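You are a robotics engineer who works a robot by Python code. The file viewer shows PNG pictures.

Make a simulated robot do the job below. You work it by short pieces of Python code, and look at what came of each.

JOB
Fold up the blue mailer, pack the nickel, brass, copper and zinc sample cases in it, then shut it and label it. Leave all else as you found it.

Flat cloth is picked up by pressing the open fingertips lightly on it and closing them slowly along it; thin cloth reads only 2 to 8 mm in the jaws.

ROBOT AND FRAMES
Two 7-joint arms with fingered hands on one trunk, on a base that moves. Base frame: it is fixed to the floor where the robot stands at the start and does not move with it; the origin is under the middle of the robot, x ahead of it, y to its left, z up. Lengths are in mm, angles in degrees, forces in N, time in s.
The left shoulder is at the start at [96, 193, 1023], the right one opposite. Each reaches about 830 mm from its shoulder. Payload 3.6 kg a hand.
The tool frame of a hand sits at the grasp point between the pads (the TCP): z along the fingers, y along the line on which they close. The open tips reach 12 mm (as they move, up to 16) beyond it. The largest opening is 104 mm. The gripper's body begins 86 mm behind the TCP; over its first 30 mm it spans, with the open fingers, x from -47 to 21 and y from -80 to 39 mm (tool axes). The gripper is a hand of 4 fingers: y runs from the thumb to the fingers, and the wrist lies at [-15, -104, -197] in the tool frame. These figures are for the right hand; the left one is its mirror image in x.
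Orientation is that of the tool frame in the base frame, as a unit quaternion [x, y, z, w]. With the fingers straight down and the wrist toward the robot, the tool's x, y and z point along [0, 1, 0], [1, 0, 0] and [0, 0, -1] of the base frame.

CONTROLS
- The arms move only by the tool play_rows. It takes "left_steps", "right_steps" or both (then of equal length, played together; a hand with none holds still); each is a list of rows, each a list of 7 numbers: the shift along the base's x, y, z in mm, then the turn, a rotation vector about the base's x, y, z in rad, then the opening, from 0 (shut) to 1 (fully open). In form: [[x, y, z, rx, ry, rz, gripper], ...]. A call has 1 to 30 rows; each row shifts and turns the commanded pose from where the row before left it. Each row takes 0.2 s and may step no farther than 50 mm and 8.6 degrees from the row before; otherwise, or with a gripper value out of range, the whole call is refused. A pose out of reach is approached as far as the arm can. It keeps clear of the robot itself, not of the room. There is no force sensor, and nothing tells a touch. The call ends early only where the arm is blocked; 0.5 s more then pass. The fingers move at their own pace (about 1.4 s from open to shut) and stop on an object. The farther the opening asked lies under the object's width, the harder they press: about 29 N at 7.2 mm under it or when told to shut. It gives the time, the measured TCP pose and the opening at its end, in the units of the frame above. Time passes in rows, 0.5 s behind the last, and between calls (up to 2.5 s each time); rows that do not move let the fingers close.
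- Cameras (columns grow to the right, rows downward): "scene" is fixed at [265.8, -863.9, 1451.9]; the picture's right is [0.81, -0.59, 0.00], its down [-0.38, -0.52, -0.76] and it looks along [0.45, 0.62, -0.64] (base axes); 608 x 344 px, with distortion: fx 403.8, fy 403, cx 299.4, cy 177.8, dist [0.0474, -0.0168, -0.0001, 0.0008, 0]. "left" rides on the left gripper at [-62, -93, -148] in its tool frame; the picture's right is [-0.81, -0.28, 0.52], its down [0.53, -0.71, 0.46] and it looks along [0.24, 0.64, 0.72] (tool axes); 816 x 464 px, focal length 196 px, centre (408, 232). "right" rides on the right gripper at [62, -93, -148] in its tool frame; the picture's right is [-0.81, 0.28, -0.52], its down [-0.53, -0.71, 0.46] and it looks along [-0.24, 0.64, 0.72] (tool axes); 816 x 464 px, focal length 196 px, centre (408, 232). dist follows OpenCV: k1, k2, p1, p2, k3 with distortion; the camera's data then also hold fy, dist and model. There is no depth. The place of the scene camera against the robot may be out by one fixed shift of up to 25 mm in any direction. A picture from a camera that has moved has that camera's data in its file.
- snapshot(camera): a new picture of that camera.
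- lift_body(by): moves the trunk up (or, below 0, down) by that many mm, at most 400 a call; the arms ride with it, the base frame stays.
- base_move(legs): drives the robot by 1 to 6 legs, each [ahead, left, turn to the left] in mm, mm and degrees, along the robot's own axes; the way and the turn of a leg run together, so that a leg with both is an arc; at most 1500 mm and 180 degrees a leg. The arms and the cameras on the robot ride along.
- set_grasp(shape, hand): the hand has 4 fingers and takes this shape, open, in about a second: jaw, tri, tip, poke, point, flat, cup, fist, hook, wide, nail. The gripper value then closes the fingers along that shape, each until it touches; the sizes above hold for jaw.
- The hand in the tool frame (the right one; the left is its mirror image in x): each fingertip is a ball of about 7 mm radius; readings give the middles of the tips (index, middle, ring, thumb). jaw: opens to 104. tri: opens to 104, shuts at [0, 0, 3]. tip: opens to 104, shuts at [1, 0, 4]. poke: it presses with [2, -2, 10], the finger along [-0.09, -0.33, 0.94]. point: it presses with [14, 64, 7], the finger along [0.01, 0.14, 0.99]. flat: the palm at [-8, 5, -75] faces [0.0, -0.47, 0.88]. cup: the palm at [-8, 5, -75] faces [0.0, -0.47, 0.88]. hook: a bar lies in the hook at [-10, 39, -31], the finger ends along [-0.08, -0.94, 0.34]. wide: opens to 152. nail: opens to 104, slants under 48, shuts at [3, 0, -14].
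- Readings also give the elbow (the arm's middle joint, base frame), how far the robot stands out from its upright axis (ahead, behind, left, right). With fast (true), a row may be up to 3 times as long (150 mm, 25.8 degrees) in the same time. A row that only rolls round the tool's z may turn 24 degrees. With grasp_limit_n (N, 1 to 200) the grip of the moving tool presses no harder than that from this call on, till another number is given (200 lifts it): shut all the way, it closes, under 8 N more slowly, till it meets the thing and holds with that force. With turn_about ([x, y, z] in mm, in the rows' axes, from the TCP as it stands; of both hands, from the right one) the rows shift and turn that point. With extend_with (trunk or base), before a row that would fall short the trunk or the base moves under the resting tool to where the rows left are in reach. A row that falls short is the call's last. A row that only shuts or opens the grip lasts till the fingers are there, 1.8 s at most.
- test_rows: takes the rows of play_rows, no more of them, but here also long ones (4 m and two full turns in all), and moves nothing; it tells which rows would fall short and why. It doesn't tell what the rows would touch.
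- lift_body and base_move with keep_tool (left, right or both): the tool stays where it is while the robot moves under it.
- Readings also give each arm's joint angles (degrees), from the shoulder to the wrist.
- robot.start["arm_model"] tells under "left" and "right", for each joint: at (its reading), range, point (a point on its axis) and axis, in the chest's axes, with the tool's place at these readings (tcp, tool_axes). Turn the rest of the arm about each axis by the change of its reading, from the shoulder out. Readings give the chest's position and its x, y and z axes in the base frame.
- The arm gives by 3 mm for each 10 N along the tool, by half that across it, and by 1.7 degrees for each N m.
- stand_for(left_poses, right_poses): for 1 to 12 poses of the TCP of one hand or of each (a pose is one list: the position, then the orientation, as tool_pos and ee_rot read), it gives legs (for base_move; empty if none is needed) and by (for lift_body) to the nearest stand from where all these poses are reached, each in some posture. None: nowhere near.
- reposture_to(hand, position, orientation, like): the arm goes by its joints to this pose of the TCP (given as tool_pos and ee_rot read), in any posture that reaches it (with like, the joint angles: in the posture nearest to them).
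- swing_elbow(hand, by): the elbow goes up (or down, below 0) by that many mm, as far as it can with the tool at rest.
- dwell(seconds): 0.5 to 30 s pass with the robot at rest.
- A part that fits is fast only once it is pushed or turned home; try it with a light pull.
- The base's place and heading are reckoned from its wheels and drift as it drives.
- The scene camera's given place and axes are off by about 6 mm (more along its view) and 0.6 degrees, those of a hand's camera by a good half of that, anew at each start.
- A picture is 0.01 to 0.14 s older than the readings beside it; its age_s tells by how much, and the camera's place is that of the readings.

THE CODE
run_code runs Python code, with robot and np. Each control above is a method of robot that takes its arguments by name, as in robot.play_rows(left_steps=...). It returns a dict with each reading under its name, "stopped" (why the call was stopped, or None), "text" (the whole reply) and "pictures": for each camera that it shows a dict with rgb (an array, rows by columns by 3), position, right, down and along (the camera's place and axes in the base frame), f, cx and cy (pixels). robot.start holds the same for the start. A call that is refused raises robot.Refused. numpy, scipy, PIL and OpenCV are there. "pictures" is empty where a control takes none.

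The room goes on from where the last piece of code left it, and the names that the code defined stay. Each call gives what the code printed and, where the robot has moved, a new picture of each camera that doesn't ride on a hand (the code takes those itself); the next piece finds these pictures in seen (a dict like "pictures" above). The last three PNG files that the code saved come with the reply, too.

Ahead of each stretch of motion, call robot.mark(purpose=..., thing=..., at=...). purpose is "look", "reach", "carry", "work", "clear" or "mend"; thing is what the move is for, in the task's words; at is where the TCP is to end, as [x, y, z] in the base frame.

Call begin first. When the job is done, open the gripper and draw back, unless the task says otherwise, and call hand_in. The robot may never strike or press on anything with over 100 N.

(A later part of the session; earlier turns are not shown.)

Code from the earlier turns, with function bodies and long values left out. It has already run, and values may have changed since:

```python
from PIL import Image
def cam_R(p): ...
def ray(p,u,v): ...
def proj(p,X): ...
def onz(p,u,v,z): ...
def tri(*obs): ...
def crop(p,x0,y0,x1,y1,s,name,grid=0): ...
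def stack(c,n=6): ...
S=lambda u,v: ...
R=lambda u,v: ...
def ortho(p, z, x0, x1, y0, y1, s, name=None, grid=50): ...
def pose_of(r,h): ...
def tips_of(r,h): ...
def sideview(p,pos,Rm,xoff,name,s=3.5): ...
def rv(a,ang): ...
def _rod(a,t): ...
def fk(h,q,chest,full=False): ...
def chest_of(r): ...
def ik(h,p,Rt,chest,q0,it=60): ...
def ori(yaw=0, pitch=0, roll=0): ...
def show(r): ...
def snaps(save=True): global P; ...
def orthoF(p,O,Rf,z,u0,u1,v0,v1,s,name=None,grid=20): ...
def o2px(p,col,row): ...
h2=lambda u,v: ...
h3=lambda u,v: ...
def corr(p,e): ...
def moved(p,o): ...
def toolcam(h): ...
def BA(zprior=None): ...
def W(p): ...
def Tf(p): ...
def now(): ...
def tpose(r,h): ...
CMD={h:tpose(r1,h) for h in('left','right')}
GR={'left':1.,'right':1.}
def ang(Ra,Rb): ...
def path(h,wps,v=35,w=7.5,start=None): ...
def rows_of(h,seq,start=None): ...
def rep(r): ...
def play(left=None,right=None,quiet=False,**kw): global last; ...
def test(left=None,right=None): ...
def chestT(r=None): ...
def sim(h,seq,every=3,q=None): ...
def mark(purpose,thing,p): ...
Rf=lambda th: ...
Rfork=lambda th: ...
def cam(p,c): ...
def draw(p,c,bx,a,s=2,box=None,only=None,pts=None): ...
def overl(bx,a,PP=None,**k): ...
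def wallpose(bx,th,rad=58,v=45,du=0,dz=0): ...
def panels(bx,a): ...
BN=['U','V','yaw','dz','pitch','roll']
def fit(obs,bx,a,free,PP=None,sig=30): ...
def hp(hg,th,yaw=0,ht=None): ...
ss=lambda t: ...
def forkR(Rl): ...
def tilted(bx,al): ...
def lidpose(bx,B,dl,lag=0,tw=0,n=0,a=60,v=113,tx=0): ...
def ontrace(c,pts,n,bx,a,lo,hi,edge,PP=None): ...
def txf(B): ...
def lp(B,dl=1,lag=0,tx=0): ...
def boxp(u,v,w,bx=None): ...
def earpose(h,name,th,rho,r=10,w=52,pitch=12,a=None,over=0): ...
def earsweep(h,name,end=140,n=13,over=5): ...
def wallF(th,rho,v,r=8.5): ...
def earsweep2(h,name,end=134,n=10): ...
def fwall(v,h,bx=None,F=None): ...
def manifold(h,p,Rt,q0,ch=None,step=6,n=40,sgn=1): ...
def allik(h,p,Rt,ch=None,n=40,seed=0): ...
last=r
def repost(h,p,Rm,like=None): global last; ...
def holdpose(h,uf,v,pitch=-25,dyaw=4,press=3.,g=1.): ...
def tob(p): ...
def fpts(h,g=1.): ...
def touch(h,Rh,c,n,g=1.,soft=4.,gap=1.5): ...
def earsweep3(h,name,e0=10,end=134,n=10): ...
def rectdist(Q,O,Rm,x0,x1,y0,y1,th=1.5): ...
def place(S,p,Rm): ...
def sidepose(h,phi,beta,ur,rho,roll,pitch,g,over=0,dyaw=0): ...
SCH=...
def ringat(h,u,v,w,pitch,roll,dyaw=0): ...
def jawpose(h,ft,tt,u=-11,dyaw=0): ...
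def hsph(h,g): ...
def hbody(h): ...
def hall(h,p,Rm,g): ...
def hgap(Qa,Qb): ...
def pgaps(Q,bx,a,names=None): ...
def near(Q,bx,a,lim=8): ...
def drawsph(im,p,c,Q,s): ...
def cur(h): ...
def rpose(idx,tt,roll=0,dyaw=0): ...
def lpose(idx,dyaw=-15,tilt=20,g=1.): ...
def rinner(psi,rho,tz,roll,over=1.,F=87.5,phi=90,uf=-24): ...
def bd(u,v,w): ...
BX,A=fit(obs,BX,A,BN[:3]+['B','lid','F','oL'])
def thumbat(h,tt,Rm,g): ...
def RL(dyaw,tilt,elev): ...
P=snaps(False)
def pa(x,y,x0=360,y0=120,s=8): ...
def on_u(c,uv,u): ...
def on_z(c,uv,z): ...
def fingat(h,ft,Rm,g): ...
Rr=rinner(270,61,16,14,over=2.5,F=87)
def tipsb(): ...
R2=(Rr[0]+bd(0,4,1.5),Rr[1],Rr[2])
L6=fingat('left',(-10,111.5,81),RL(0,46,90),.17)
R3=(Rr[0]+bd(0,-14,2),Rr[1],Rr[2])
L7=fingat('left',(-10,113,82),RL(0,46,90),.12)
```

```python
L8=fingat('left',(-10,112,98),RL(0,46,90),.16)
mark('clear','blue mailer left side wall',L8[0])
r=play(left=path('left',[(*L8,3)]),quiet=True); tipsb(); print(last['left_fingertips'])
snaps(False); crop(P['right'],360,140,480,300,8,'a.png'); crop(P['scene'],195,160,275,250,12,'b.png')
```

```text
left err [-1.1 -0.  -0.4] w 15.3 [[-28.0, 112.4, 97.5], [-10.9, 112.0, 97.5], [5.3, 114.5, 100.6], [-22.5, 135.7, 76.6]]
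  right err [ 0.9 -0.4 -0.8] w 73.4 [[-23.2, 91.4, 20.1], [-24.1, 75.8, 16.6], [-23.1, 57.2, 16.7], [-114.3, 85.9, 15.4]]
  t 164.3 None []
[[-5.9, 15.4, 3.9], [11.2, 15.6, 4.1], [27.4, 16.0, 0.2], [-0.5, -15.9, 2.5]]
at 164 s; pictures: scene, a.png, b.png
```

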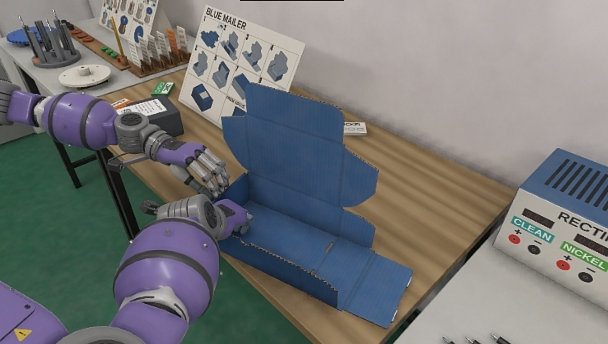

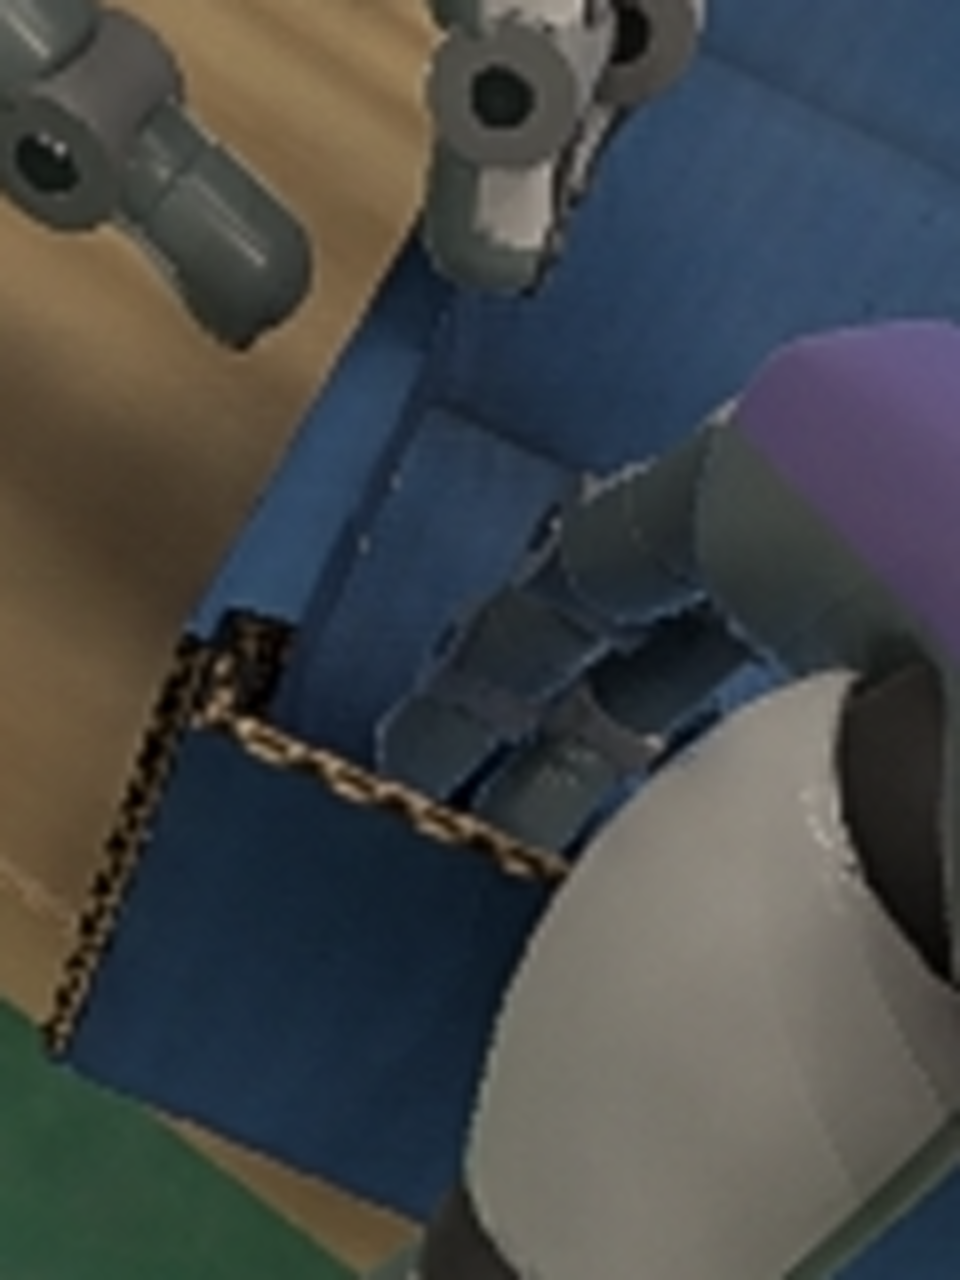

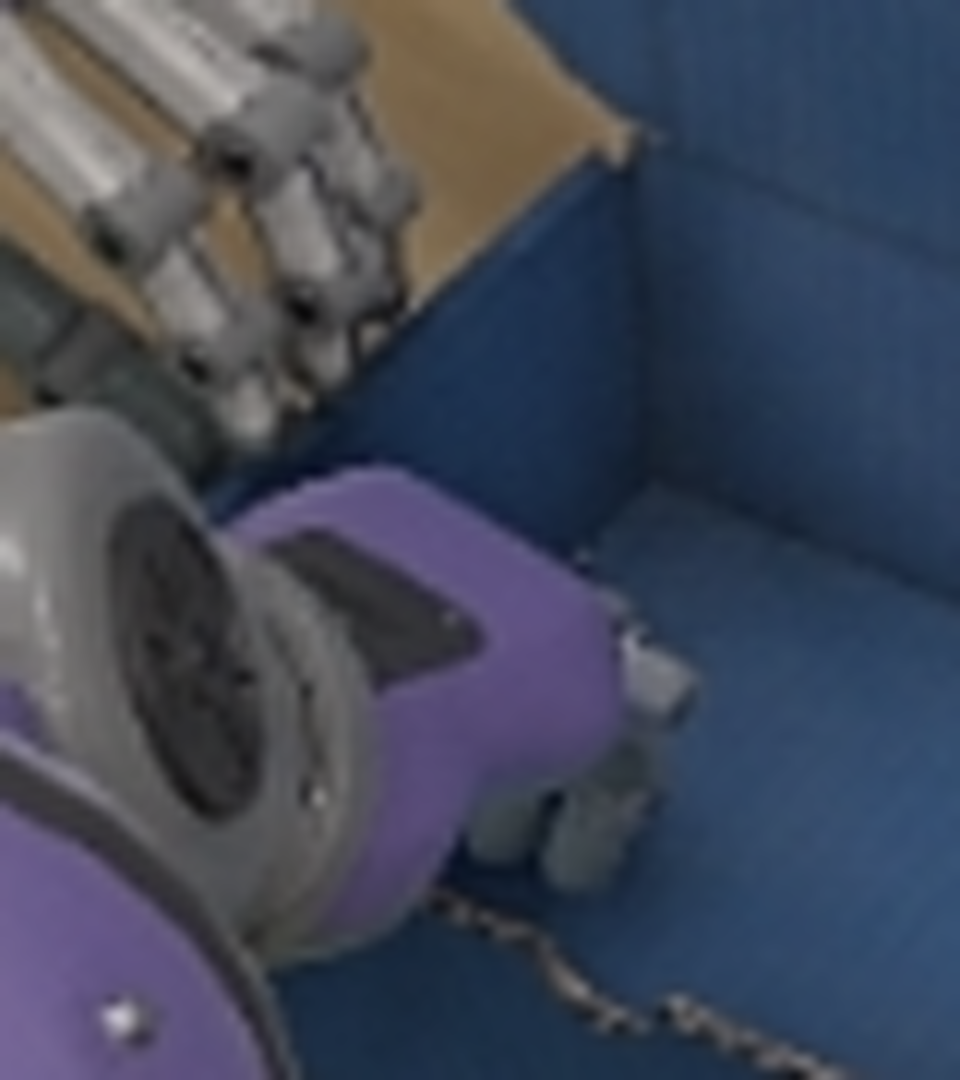

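```python
A.update(oL=89,sL=75,iL=106)
snaps(False)
im=draw(P['scene'],'scene',BX,A,3); Image.fromarray(im).save('s.png')
Image.fromarray(draw(P['right'],'right',BX,A,2)).save('r.png')
```

```text
at 164 s; pictures: s.png, r.png
```

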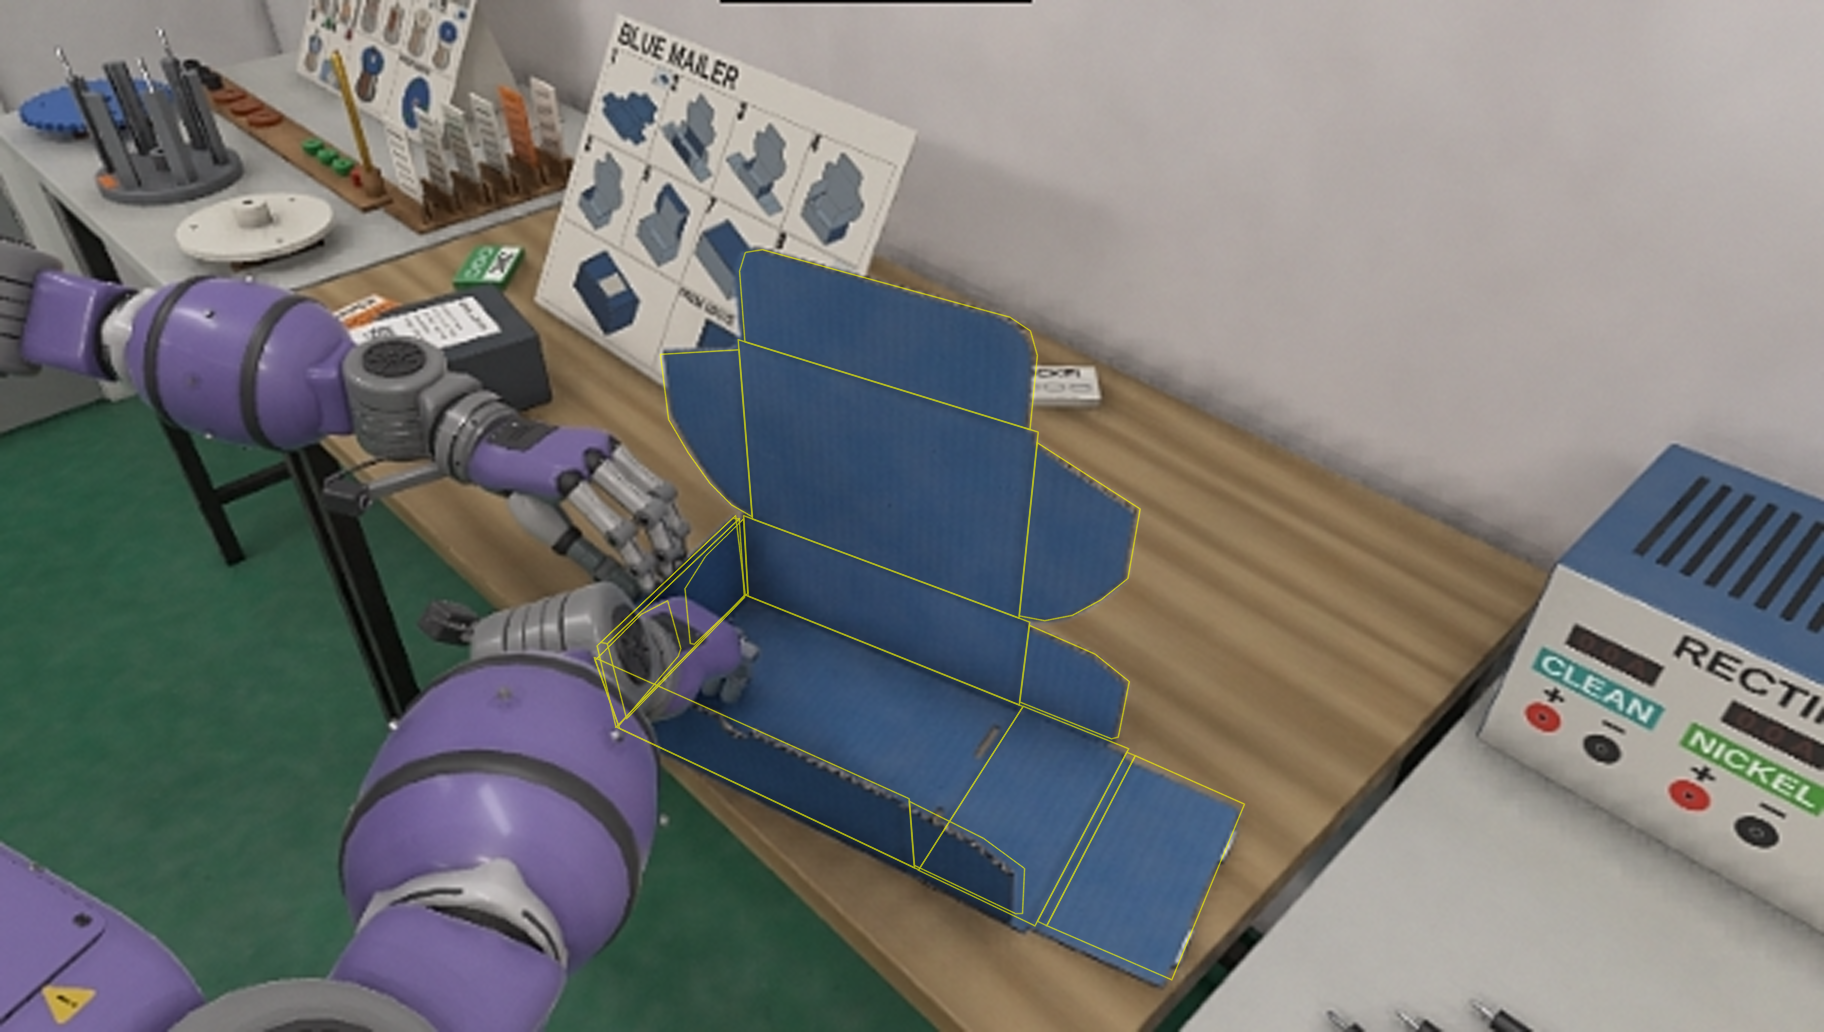

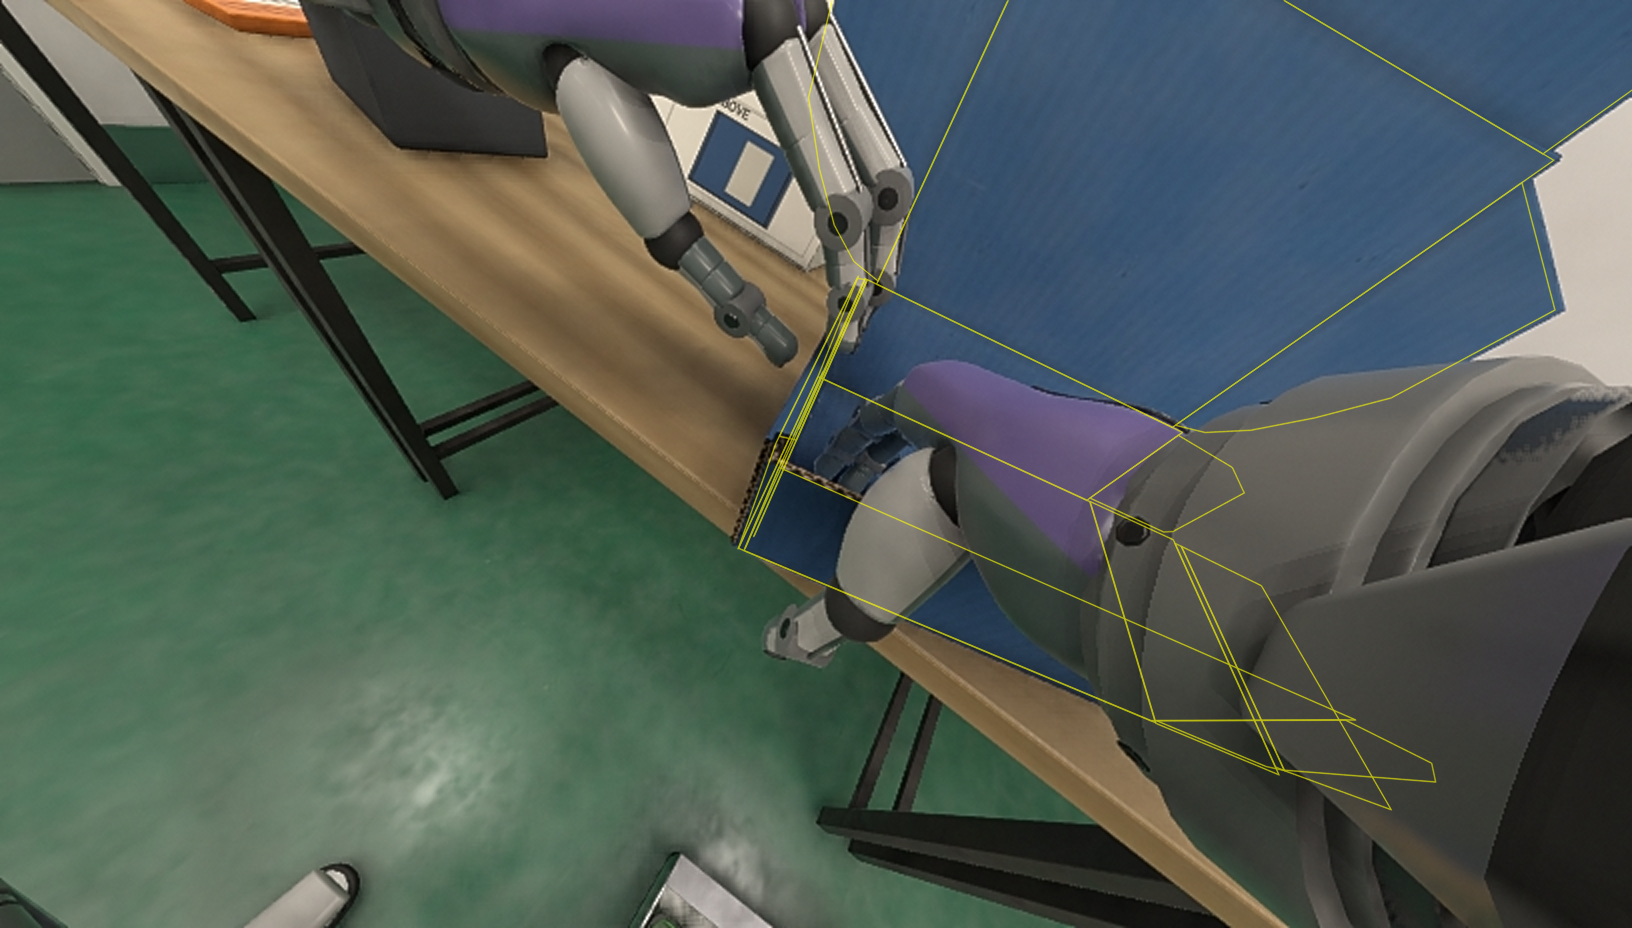

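```python
obs=[('scene','base',(40.2,-111.5),(987,741)),('scene','eBR',3,(1127,685)),('scene','eFR',3,(1015,874)),('scene','wR',5,(1139,511)),('scene','wL',5,(664,351)),('scene','iR',1,(1162,985)),('scene','iR',2,(1239,809)),
     ('right','base',1,(734,543)),('right','wR',5,(1563,311))]
BX,A=fit(obs,BX,A,BN[:3]+['B','lid','F'])
BX0=list(BX); A0=dict(A)
def trial(bx):
    global BX
    BX=list(bx)+[1.5,0,0]
    out=[]
    for nm in('eBR','eFR'): out+=[earsweep3('right',nm)[i] for i in(0,4,9)]
    out+=[sidepose('right',*s)[0] for s in SCH]
    out.append(jawpose('right',(102,20),(128,28)))
    q=np.array([30,30,-20,100,0,0,0.]); res=[]
    for p,Rm,g in out:
        q,e,er,mg,pts=ik('right',p,Rm,chestT(),q); res.append((round(e),round(mg)))
    print(bx,res,q.round())
    Rm=ori(BX[2],-5); s=allik('left',boxp(-77,15,14),Rm,n=10); print('   left',[(a.round().tolist(),round(b)) for a,b,c in s][:2])
    BX=list(BX0)
for bx in [(97,0,-16),(97,80,-16),(100,50,-30),(105,120,-30),(110,100,-45)]: trial(bx)
```

```text
fit [96.1, -95.3, 15.3, 1.5, 0.0, 0.0] {'F': 82.2, 'B': 86.8, 'lid': 1.7, 'oL': 89, 'wL': 0, 'eBL': 90, 'eFL': 90, 'sL': 75, 'iL': 106} res [0.8, 0.2, 0.2, 0.4, 0.3, 0.3, 0.8, 0.3, 1.0]
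(97, 0, -16) [(33, 0), (1131, 0), (329, 0), (63, 0), (59, 0), (56, 0), (100, 0), (94, 0), (84, 0), (69, 0), (61, 0), (58, 0), (59, 0), (60, 0), (39, 0)] [  87.   44.  -79.   74.  -90.   64. -172.]
   left [([74.0, 11.0, -79.0, 90.0, 24.0, -76.0, 63.0], 34), ([99.0, 9.0, -110.0, 90.0, -140.0, 62.0, -94.0], 24)]
(97, 80, -16) [(0, 11), (0, 60), (0, 62), (0, 35), (0, 51), (0, 56), (0, 50), (0, 42), (0, 38), (0, 36), (0, 44), (0, 55), (0, 59), (0, 61), (0, 28)] [ 87.  39. -81.  82. -97.  62. 144.]
   left [([72.0, 25.0, -77.0, 100.0, 26.0, -74.0, 60.0], 41), ([50.0, 13.0, -47.0, 100.0, 11.0, -82.0, 34.0], 33)]
(100, 50, -30) [(0, 58), (0, 55), (0, 43), (0, 21), (0, 36), (0, 35), (0, 36), (0, 28), (0, 22), (0, 20), (0, 27), (0, 39), (0, 43), (0, 47), (0, 12)] [  73.   43.  -64.   91. -111.   68.  160.]
   left [([72.0, 23.0, -73.0, 95.0, 32.0, -66.0, 41.0], 46), ([96.0, 23.0, -105.0, 95.0, -139.0, 52.0, -117.0], 25)]
(105, 120, -30) [(0, 52), (0, 51), (0, 49), (0, 17), (0, 32), (0, 41), (0, 31), (0, 22), (0, 16), (0, 14), (0, 22), (0, 34), (0, 39), (0, 44), (0, 47)] [ 77.  34. -69.  90.  65. -68. -12.]
   left [([70.0, 34.0, -71.0, 99.0, 37.0, -62.0, 36.0], 45), ([48.0, 19.0, -37.0, 99.0, 25.0, -76.0, 11.0], 39)]
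(110, 100, -45) [(0, 48), (0, 34), (0, 36), (0, 9), (0, 20), (0, 30), (0, 25), (0, 16), (0, 8), (0, 2), (0, 8), (0, 19), (0, 26), (0, 32), (0, 47)] [ 77.  37. -72.  97.  57. -68.  10.]
   left [([73.0, 32.0, -69.0, 91.0, 50.0, -56.0, 12.0], 53), ([54.0, 19.0, -38.0, 91.0, 37.0, -72.0, -7.0], 42)]
at 164 s; pictures: none, as the robot has not moved
```

```python
def tabgap(Q):
    d=np.hypot(np.maximum(2-Q[:,0],0),np.maximum(Q[:,2]-.6,0))-Q[:,3]; return float(d.min())
def chk(h,seq,bx=None,a=None,other=None,lim=6,every=1):
    for i,s in enumerate(seq):
        if i%every and i!=len(seq)-1: continue
        b=(bx[i] if bx is not None and not np.isscalar(bx[0]) else bx) or BX; aa=(a[i] if isinstance(a,list) else a) or A
        Q=hall(h,*s); d=near(Q,b,aa,lim); t=tabgap(Q)
        if t<lim: d['table']=round(t,1)
        if other is not None:
            o=other[min(i,len(other)-1)] if isinstance(other,list) else other
            g=hgap(Q,hall('left' if h=='right' else 'right',*o))
            if g<lim+8: d['hand']=round(g,1)
        if d: print('   ',h,i,d)
def now(h): return (*CMD[h],GR[h])
BT=[95,80,-20,1.5,0,0]
# right hand out of the box
p0,Ra,g0=now('right')
Rw=ori(BT[2]+75,5,10); pw=np.array([-45,-130,135.])
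seqR=path('right',[(p0+bd(0,-30,35),Ra,g0,2),(p0+bd(-10,-65,105),ori(BX[2]+12,0,8),.85,3),(pw,Rw,1.,8)])
G1=jawpose('left',(92,88),(137,80),u=-8); G2=jawpose('left',(96,58),(133,49),u=-8); G3=jawpose('left',(103,56),(126,50),u=-8)
seqL=path('left',[(*now('left'),2),(*G1,3),(*G2,2),(G3[0],G3[1],0.,3)])
print(len(seqR),len(seqL),G1[2],G2[2],G3[2])
chk('right',seqR,other=seqL); chk('left',seqL[:-2]+[G3])
sim('right',seqR,4); sim('left',seqL,4)
```

```text
13 11 0.2918413480976402 0.21815329013835308 0.07990075988414905
    right 0 {'F': 2.3}
    left 8 {'eBL': 5.3, 'oL': 2.6, 'iL': 3.8}
    left 9 {'eFL': 2.9, 'eBL': 2.0, 'oL': -0.8, 'iL': 0.5}
   right 0 [ 12. -49.  38.] [59, 61, -62, 112, 45, -39, 43] e 0 0 mg 32 el [-293. -325.  287.] wr [ -80. -140.  220.]
   right 4 [ 14. -99. 126.] [71, 69, -59, 114, 72, -50, 16] e 0 0 mg 30 el [-297. -348.  342.] wr [ -59. -185.  320.]
   right 8 [  -3. -121.  133.] [67, 73, -54, 109, 93, -49, -14] e 0 0 mg 35 el [-316. -356.  350.] wr [ -57. -230.  321.]
   right 12 [ -45. -130.  135.] [56, 77, -45, 110, 109, -53, -38] e 0 0 mg 34 el [-341. -363.  356.] wr [ -74. -257.  317.]
   left 0 [42. 19. 90.] [67, 29, -72, 86, -41, 18, 89] e 0 0 mg 52 el [-184.  444.  221.] wr [ -4. 226. 159.]
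   left 4 [55. 14. 88.] [111, 19, -121, 86, -26, 5, 113] e 0 0 mg 26 el [-89. 393. 393.] wr [ 26. 175. 241.]
   left 8 [58. 14. 56.] [111, 14, -126, 80, -17, 6, 107] e 0 0 mg 21 el [-84. 367. 390.] wr [ 33. 163. 221.]
   left 10 [58. 14. 56.] [110, 14, -125, 80, -16, 6, 105] e 0 0 mg 22 el [-85. 369. 387.] wr [ 32. 165. 219.]
at 164 s; pictures: none, as the robot has not moved
```

```python
G1=jawpose('left',(96,96),(137,72),u=-8); G2=jawpose('left',(98,68),(132,53),u=-8); G3=jawpose('left',(103,64),(126,54.5),u=-8)
seqL=path('left',[(*now('left'),2),(*G1,3),(*G2,2),(G3[0],G3[1],0.,3)])
chk('right',seqR,other=seqL); chk('left',seqL[:-3]+[G3])
def rows_pad(s,n): return s+[s[-1]]*(n-len(s))
test(left=seqL,right=seqR)
mark('reach','blue mailer: grip its left wall',G3[0])
r=play(left=seqL,right=seqR,grasp_limit_n=30); tipsb()
snaps()
```

```text
right 0 {'F': 2.3}
    left 6 {'oL': 5.2, 'iL': 5.0}
    left 7 {'eFL': 3.0, 'eBL': 1.6, 'oL': -0.8, 'sL': 5.0, 'iL': 0.1}
TEST: every row is in reach
left fingertips at the last pose, as now bent (base frame): [[500.0, -280.0, 863.0], [516.0, -274.0, 864.0], [530.0, -266.0, 867.0], [494.0, -251.0, 852.0]]
right fingertips at the last pose, as now bent (base frame): [[434.0, -377.0, 935.0], [449.0, -385.0, 932.0], [465.0, -392.0, 933.0], [399.0, -461.0, 928.0]]
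t 167.4 stopped: None
  left [57.8 14.3 60.9] err [-0.1  0.1 -1.1] 0.3deg w 3.1 jaw q [96, 22, -107, 80, -45, 10, 117]
    tips [[53.2, 4.0, 60.4], [71.6, 8.6, 60.9], [85.7, 13.7, 63.7], [54.3, 22.2, 54.8]]
  right [ -44.8 -129.5  134.2] err [ 0.2  0.5 -0.8] 0.4deg w 101.5 jaw q [67, 78, -58, 109, 112, -49, -39]
    tips [[-16.1, -78.5, 137.6], [-2.6, -86.3, 133.5], [12.3, -96.2, 134.9], [-78.4, -177.3, 126.9]]
  text: ["left joints allow a turn about the tool's z of: [80.0, -210.0]", "right joints allow a turn about the tool's z of: [170.0, -160.0]"]
  left err [-0.   0.1 -1.1] w 3.1 [[-15.2, 107.1, 60.4], [3.7, 106.7, 60.9], [18.8, 107.9, 63.7], [-9.4, 124.4, 54.8]]
  right err [ 0.3  0.4 -0.8] w 101.5 [[-103.8, 45.8, 137.6], [-92.9, 34.7, 133.5], [-81.0, 21.2, 134.9], [-189.9, -33.1, 126.9]]
  t 167.4 None []
at 167 s; pictures: scene, s.png, l.png, r.png
```

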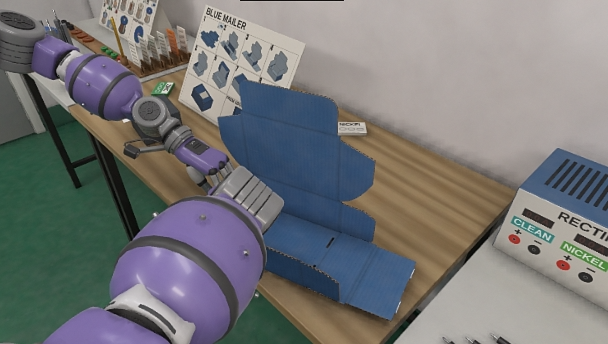

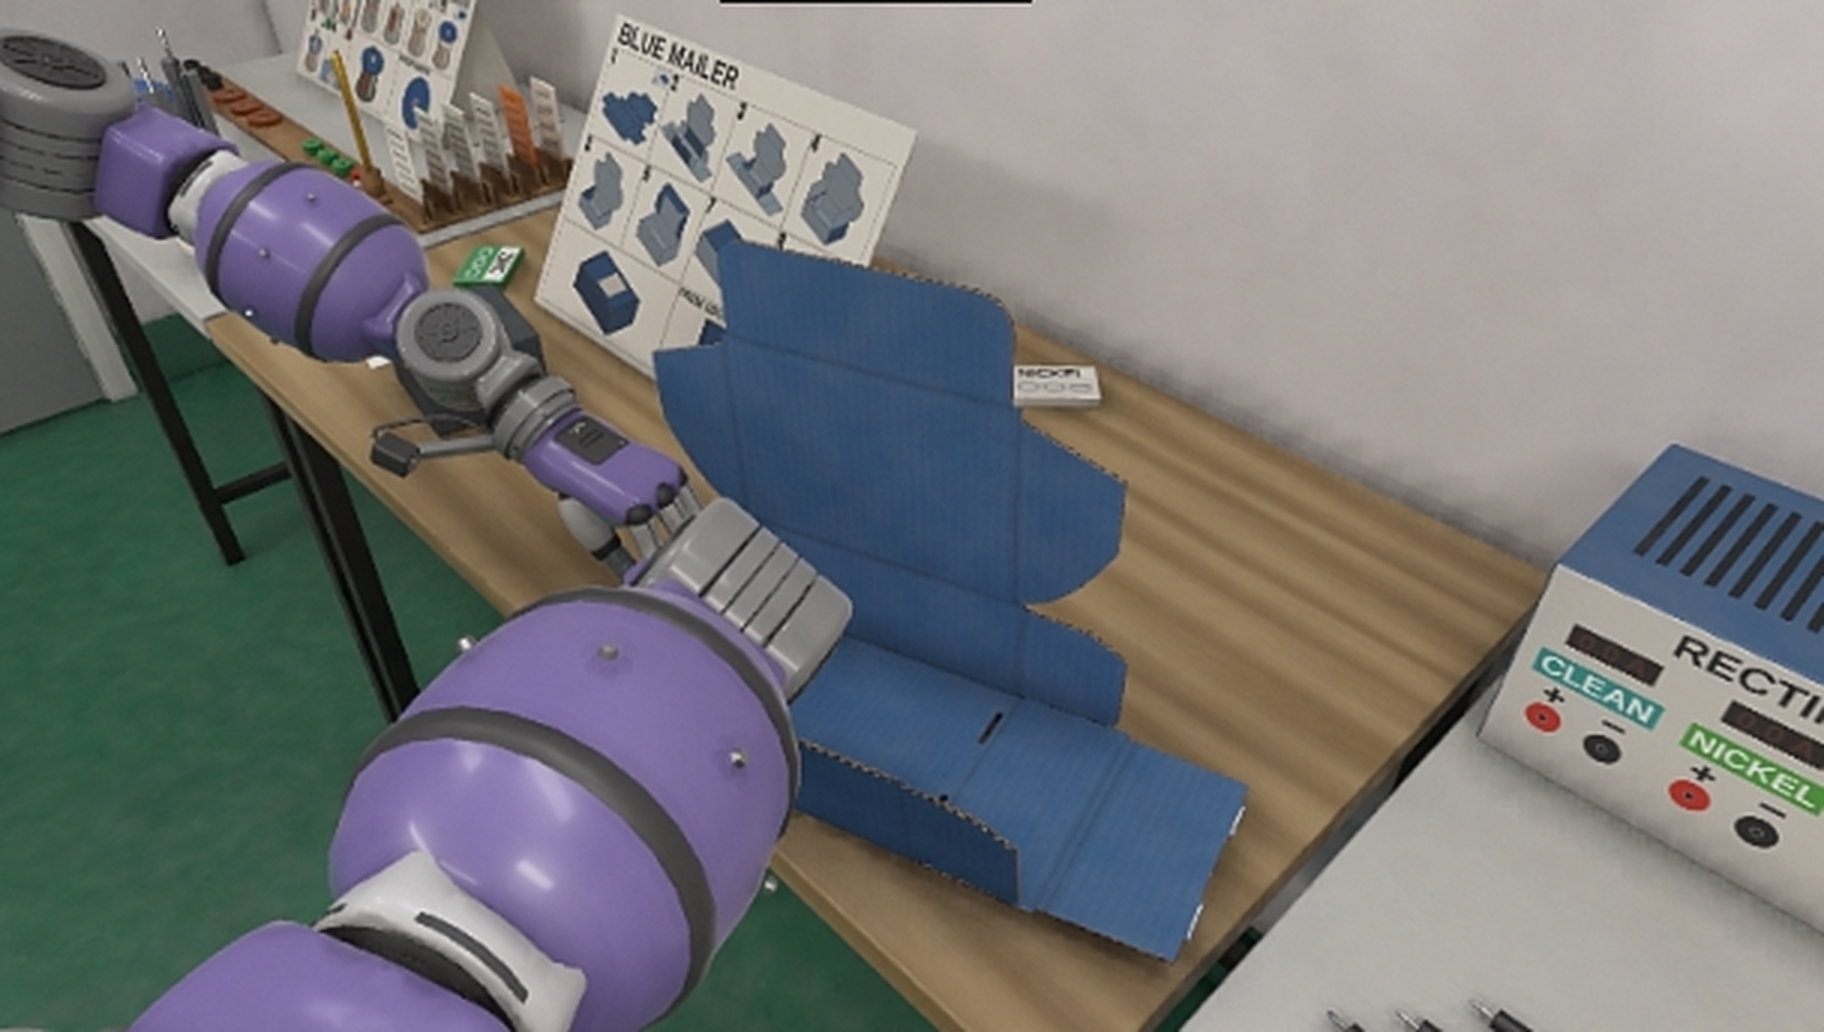

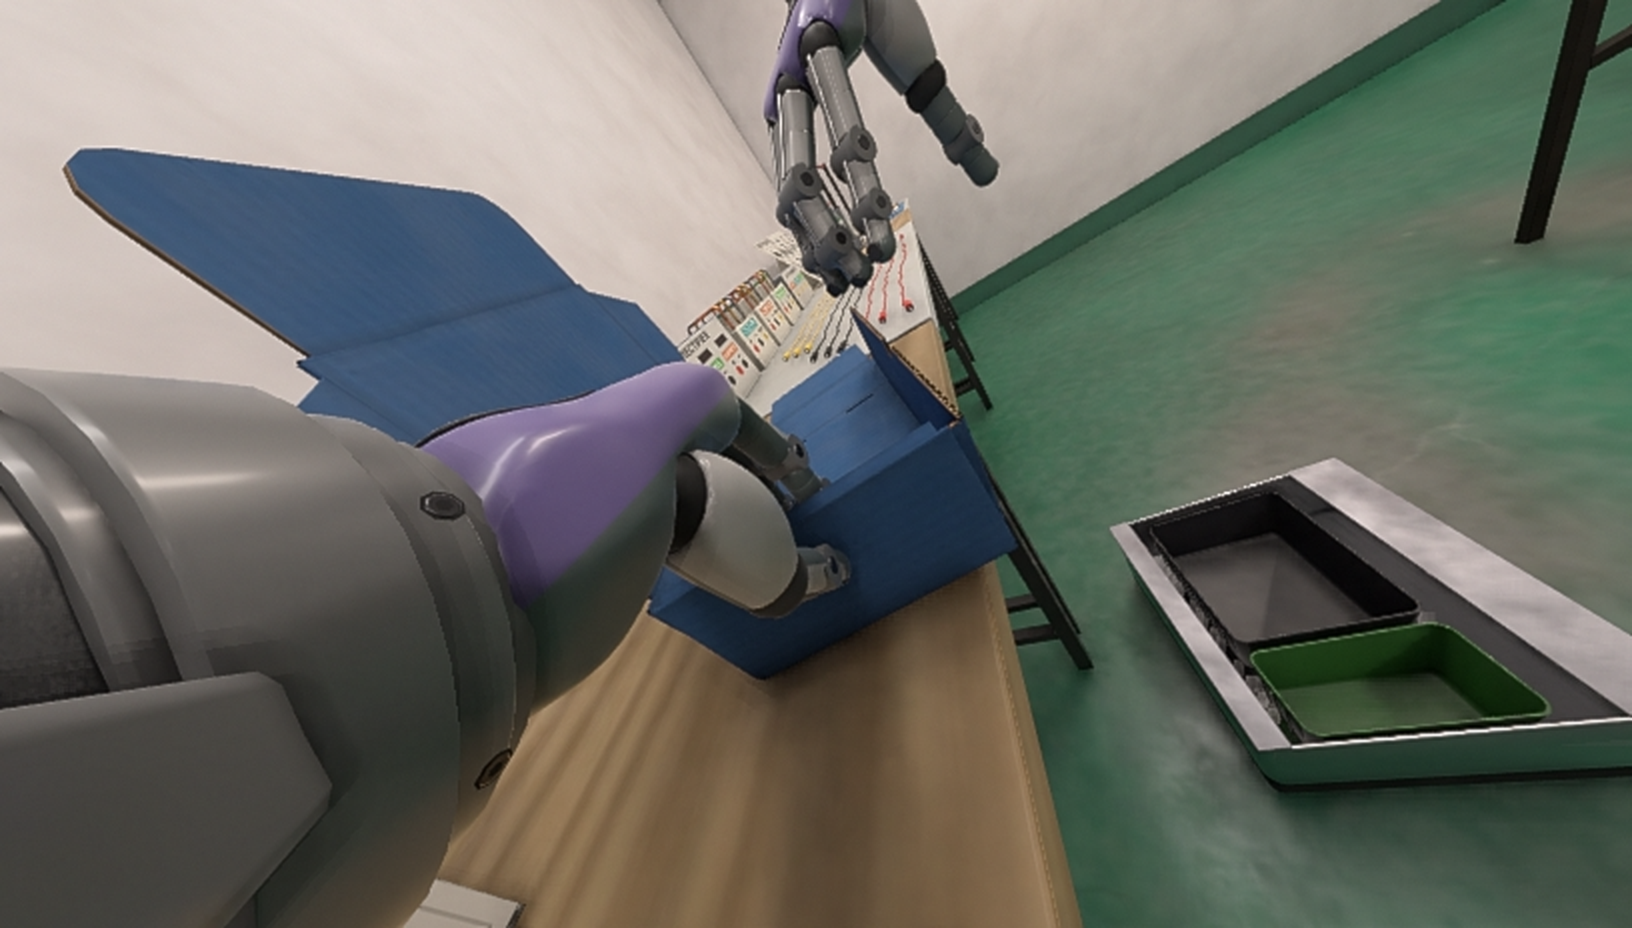

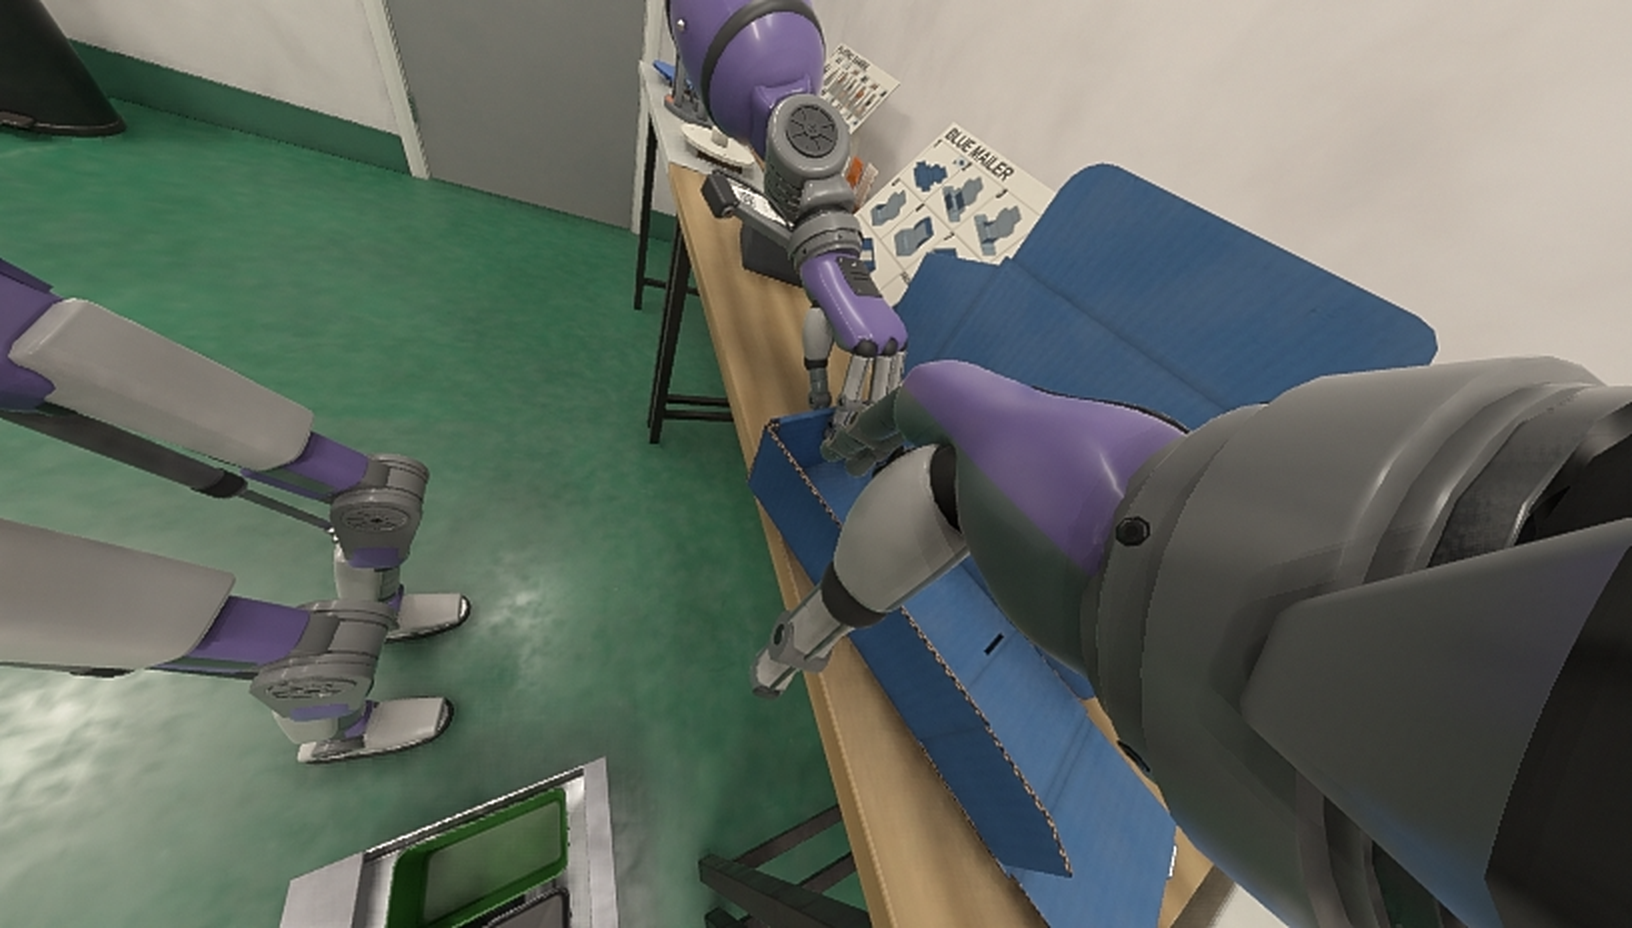

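```python
def boxmove(h,b0,b1,n,dz=0):
    p0,Ra,g=now(h); out=[];bs=[]
    for t in np.linspace(0,1,n+1)[1:]:
        s=ss(t); b=[b0[i]+(b1[i]-b0[i])*s for i in range(3)]; Rz=rv([0,0,1],b[2]-b0[2])
        out.append((np.array([b[0],b[1],dz*np.sin(np.pi*t)])+Rz@(p0-[b0[0],b0[1],0]),Rz@Ra,g)); bs.append(b+[1.5,0,0])
    return out,bs
seqL,bs=boxmove('left',BX,[95,80,-21],10)
chk('right',[now('right')]*10,bx=bs,other=seqL,lim=25); test(left=seqL)
mark('carry','blue mailer: turn it so the right side panel overhangs',seqL[-1][0])
r=play(left=seqL,quiet=True); tipsb()
BX=bs[-1]; snaps(False); overl(BX,A)
```

```text
TEST: left hand would fall short: row 8, 9, 10 (row 8: the arm is stretched; short by 21.0 mm and 4.0 degrees; the last pose is in reach with the trunk moved by -100.0 mm; with extend_with the robot looks for a place from which the rows are in reach)
left fingertips at the last pose, as now bent (base frame): [[534.0, -85.0, 860.0], [553.0, -89.0, 860.0], [568.0, -91.0, 864.0], [544.0, -68.0, 855.0]]
  left err [-25.9 -28.3  -1.3] w 2.7 [[70.2, 234.3, 59.6], [87.1, 226.7, 60.1], [101.4, 220.2, 64.2], [83.4, 247.3, 54.9]]
  right err [ 0.4  0.8 -0.5] w 101.5 [[-103.7, 46.2, 137.8], [-92.8, 35.1, 133.6], [-81.0, 21.6, 135.0], [-189.9, -32.7, 127.4]]
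  t 169.6 None ['left hand out of reach, approached as far as the arm can: row 8 (row 8: the arm is stretched; short by 20.0 mm and 4.0 degrees)']
at 170 s; pictures: scene, s.png, l.png, r.png
```

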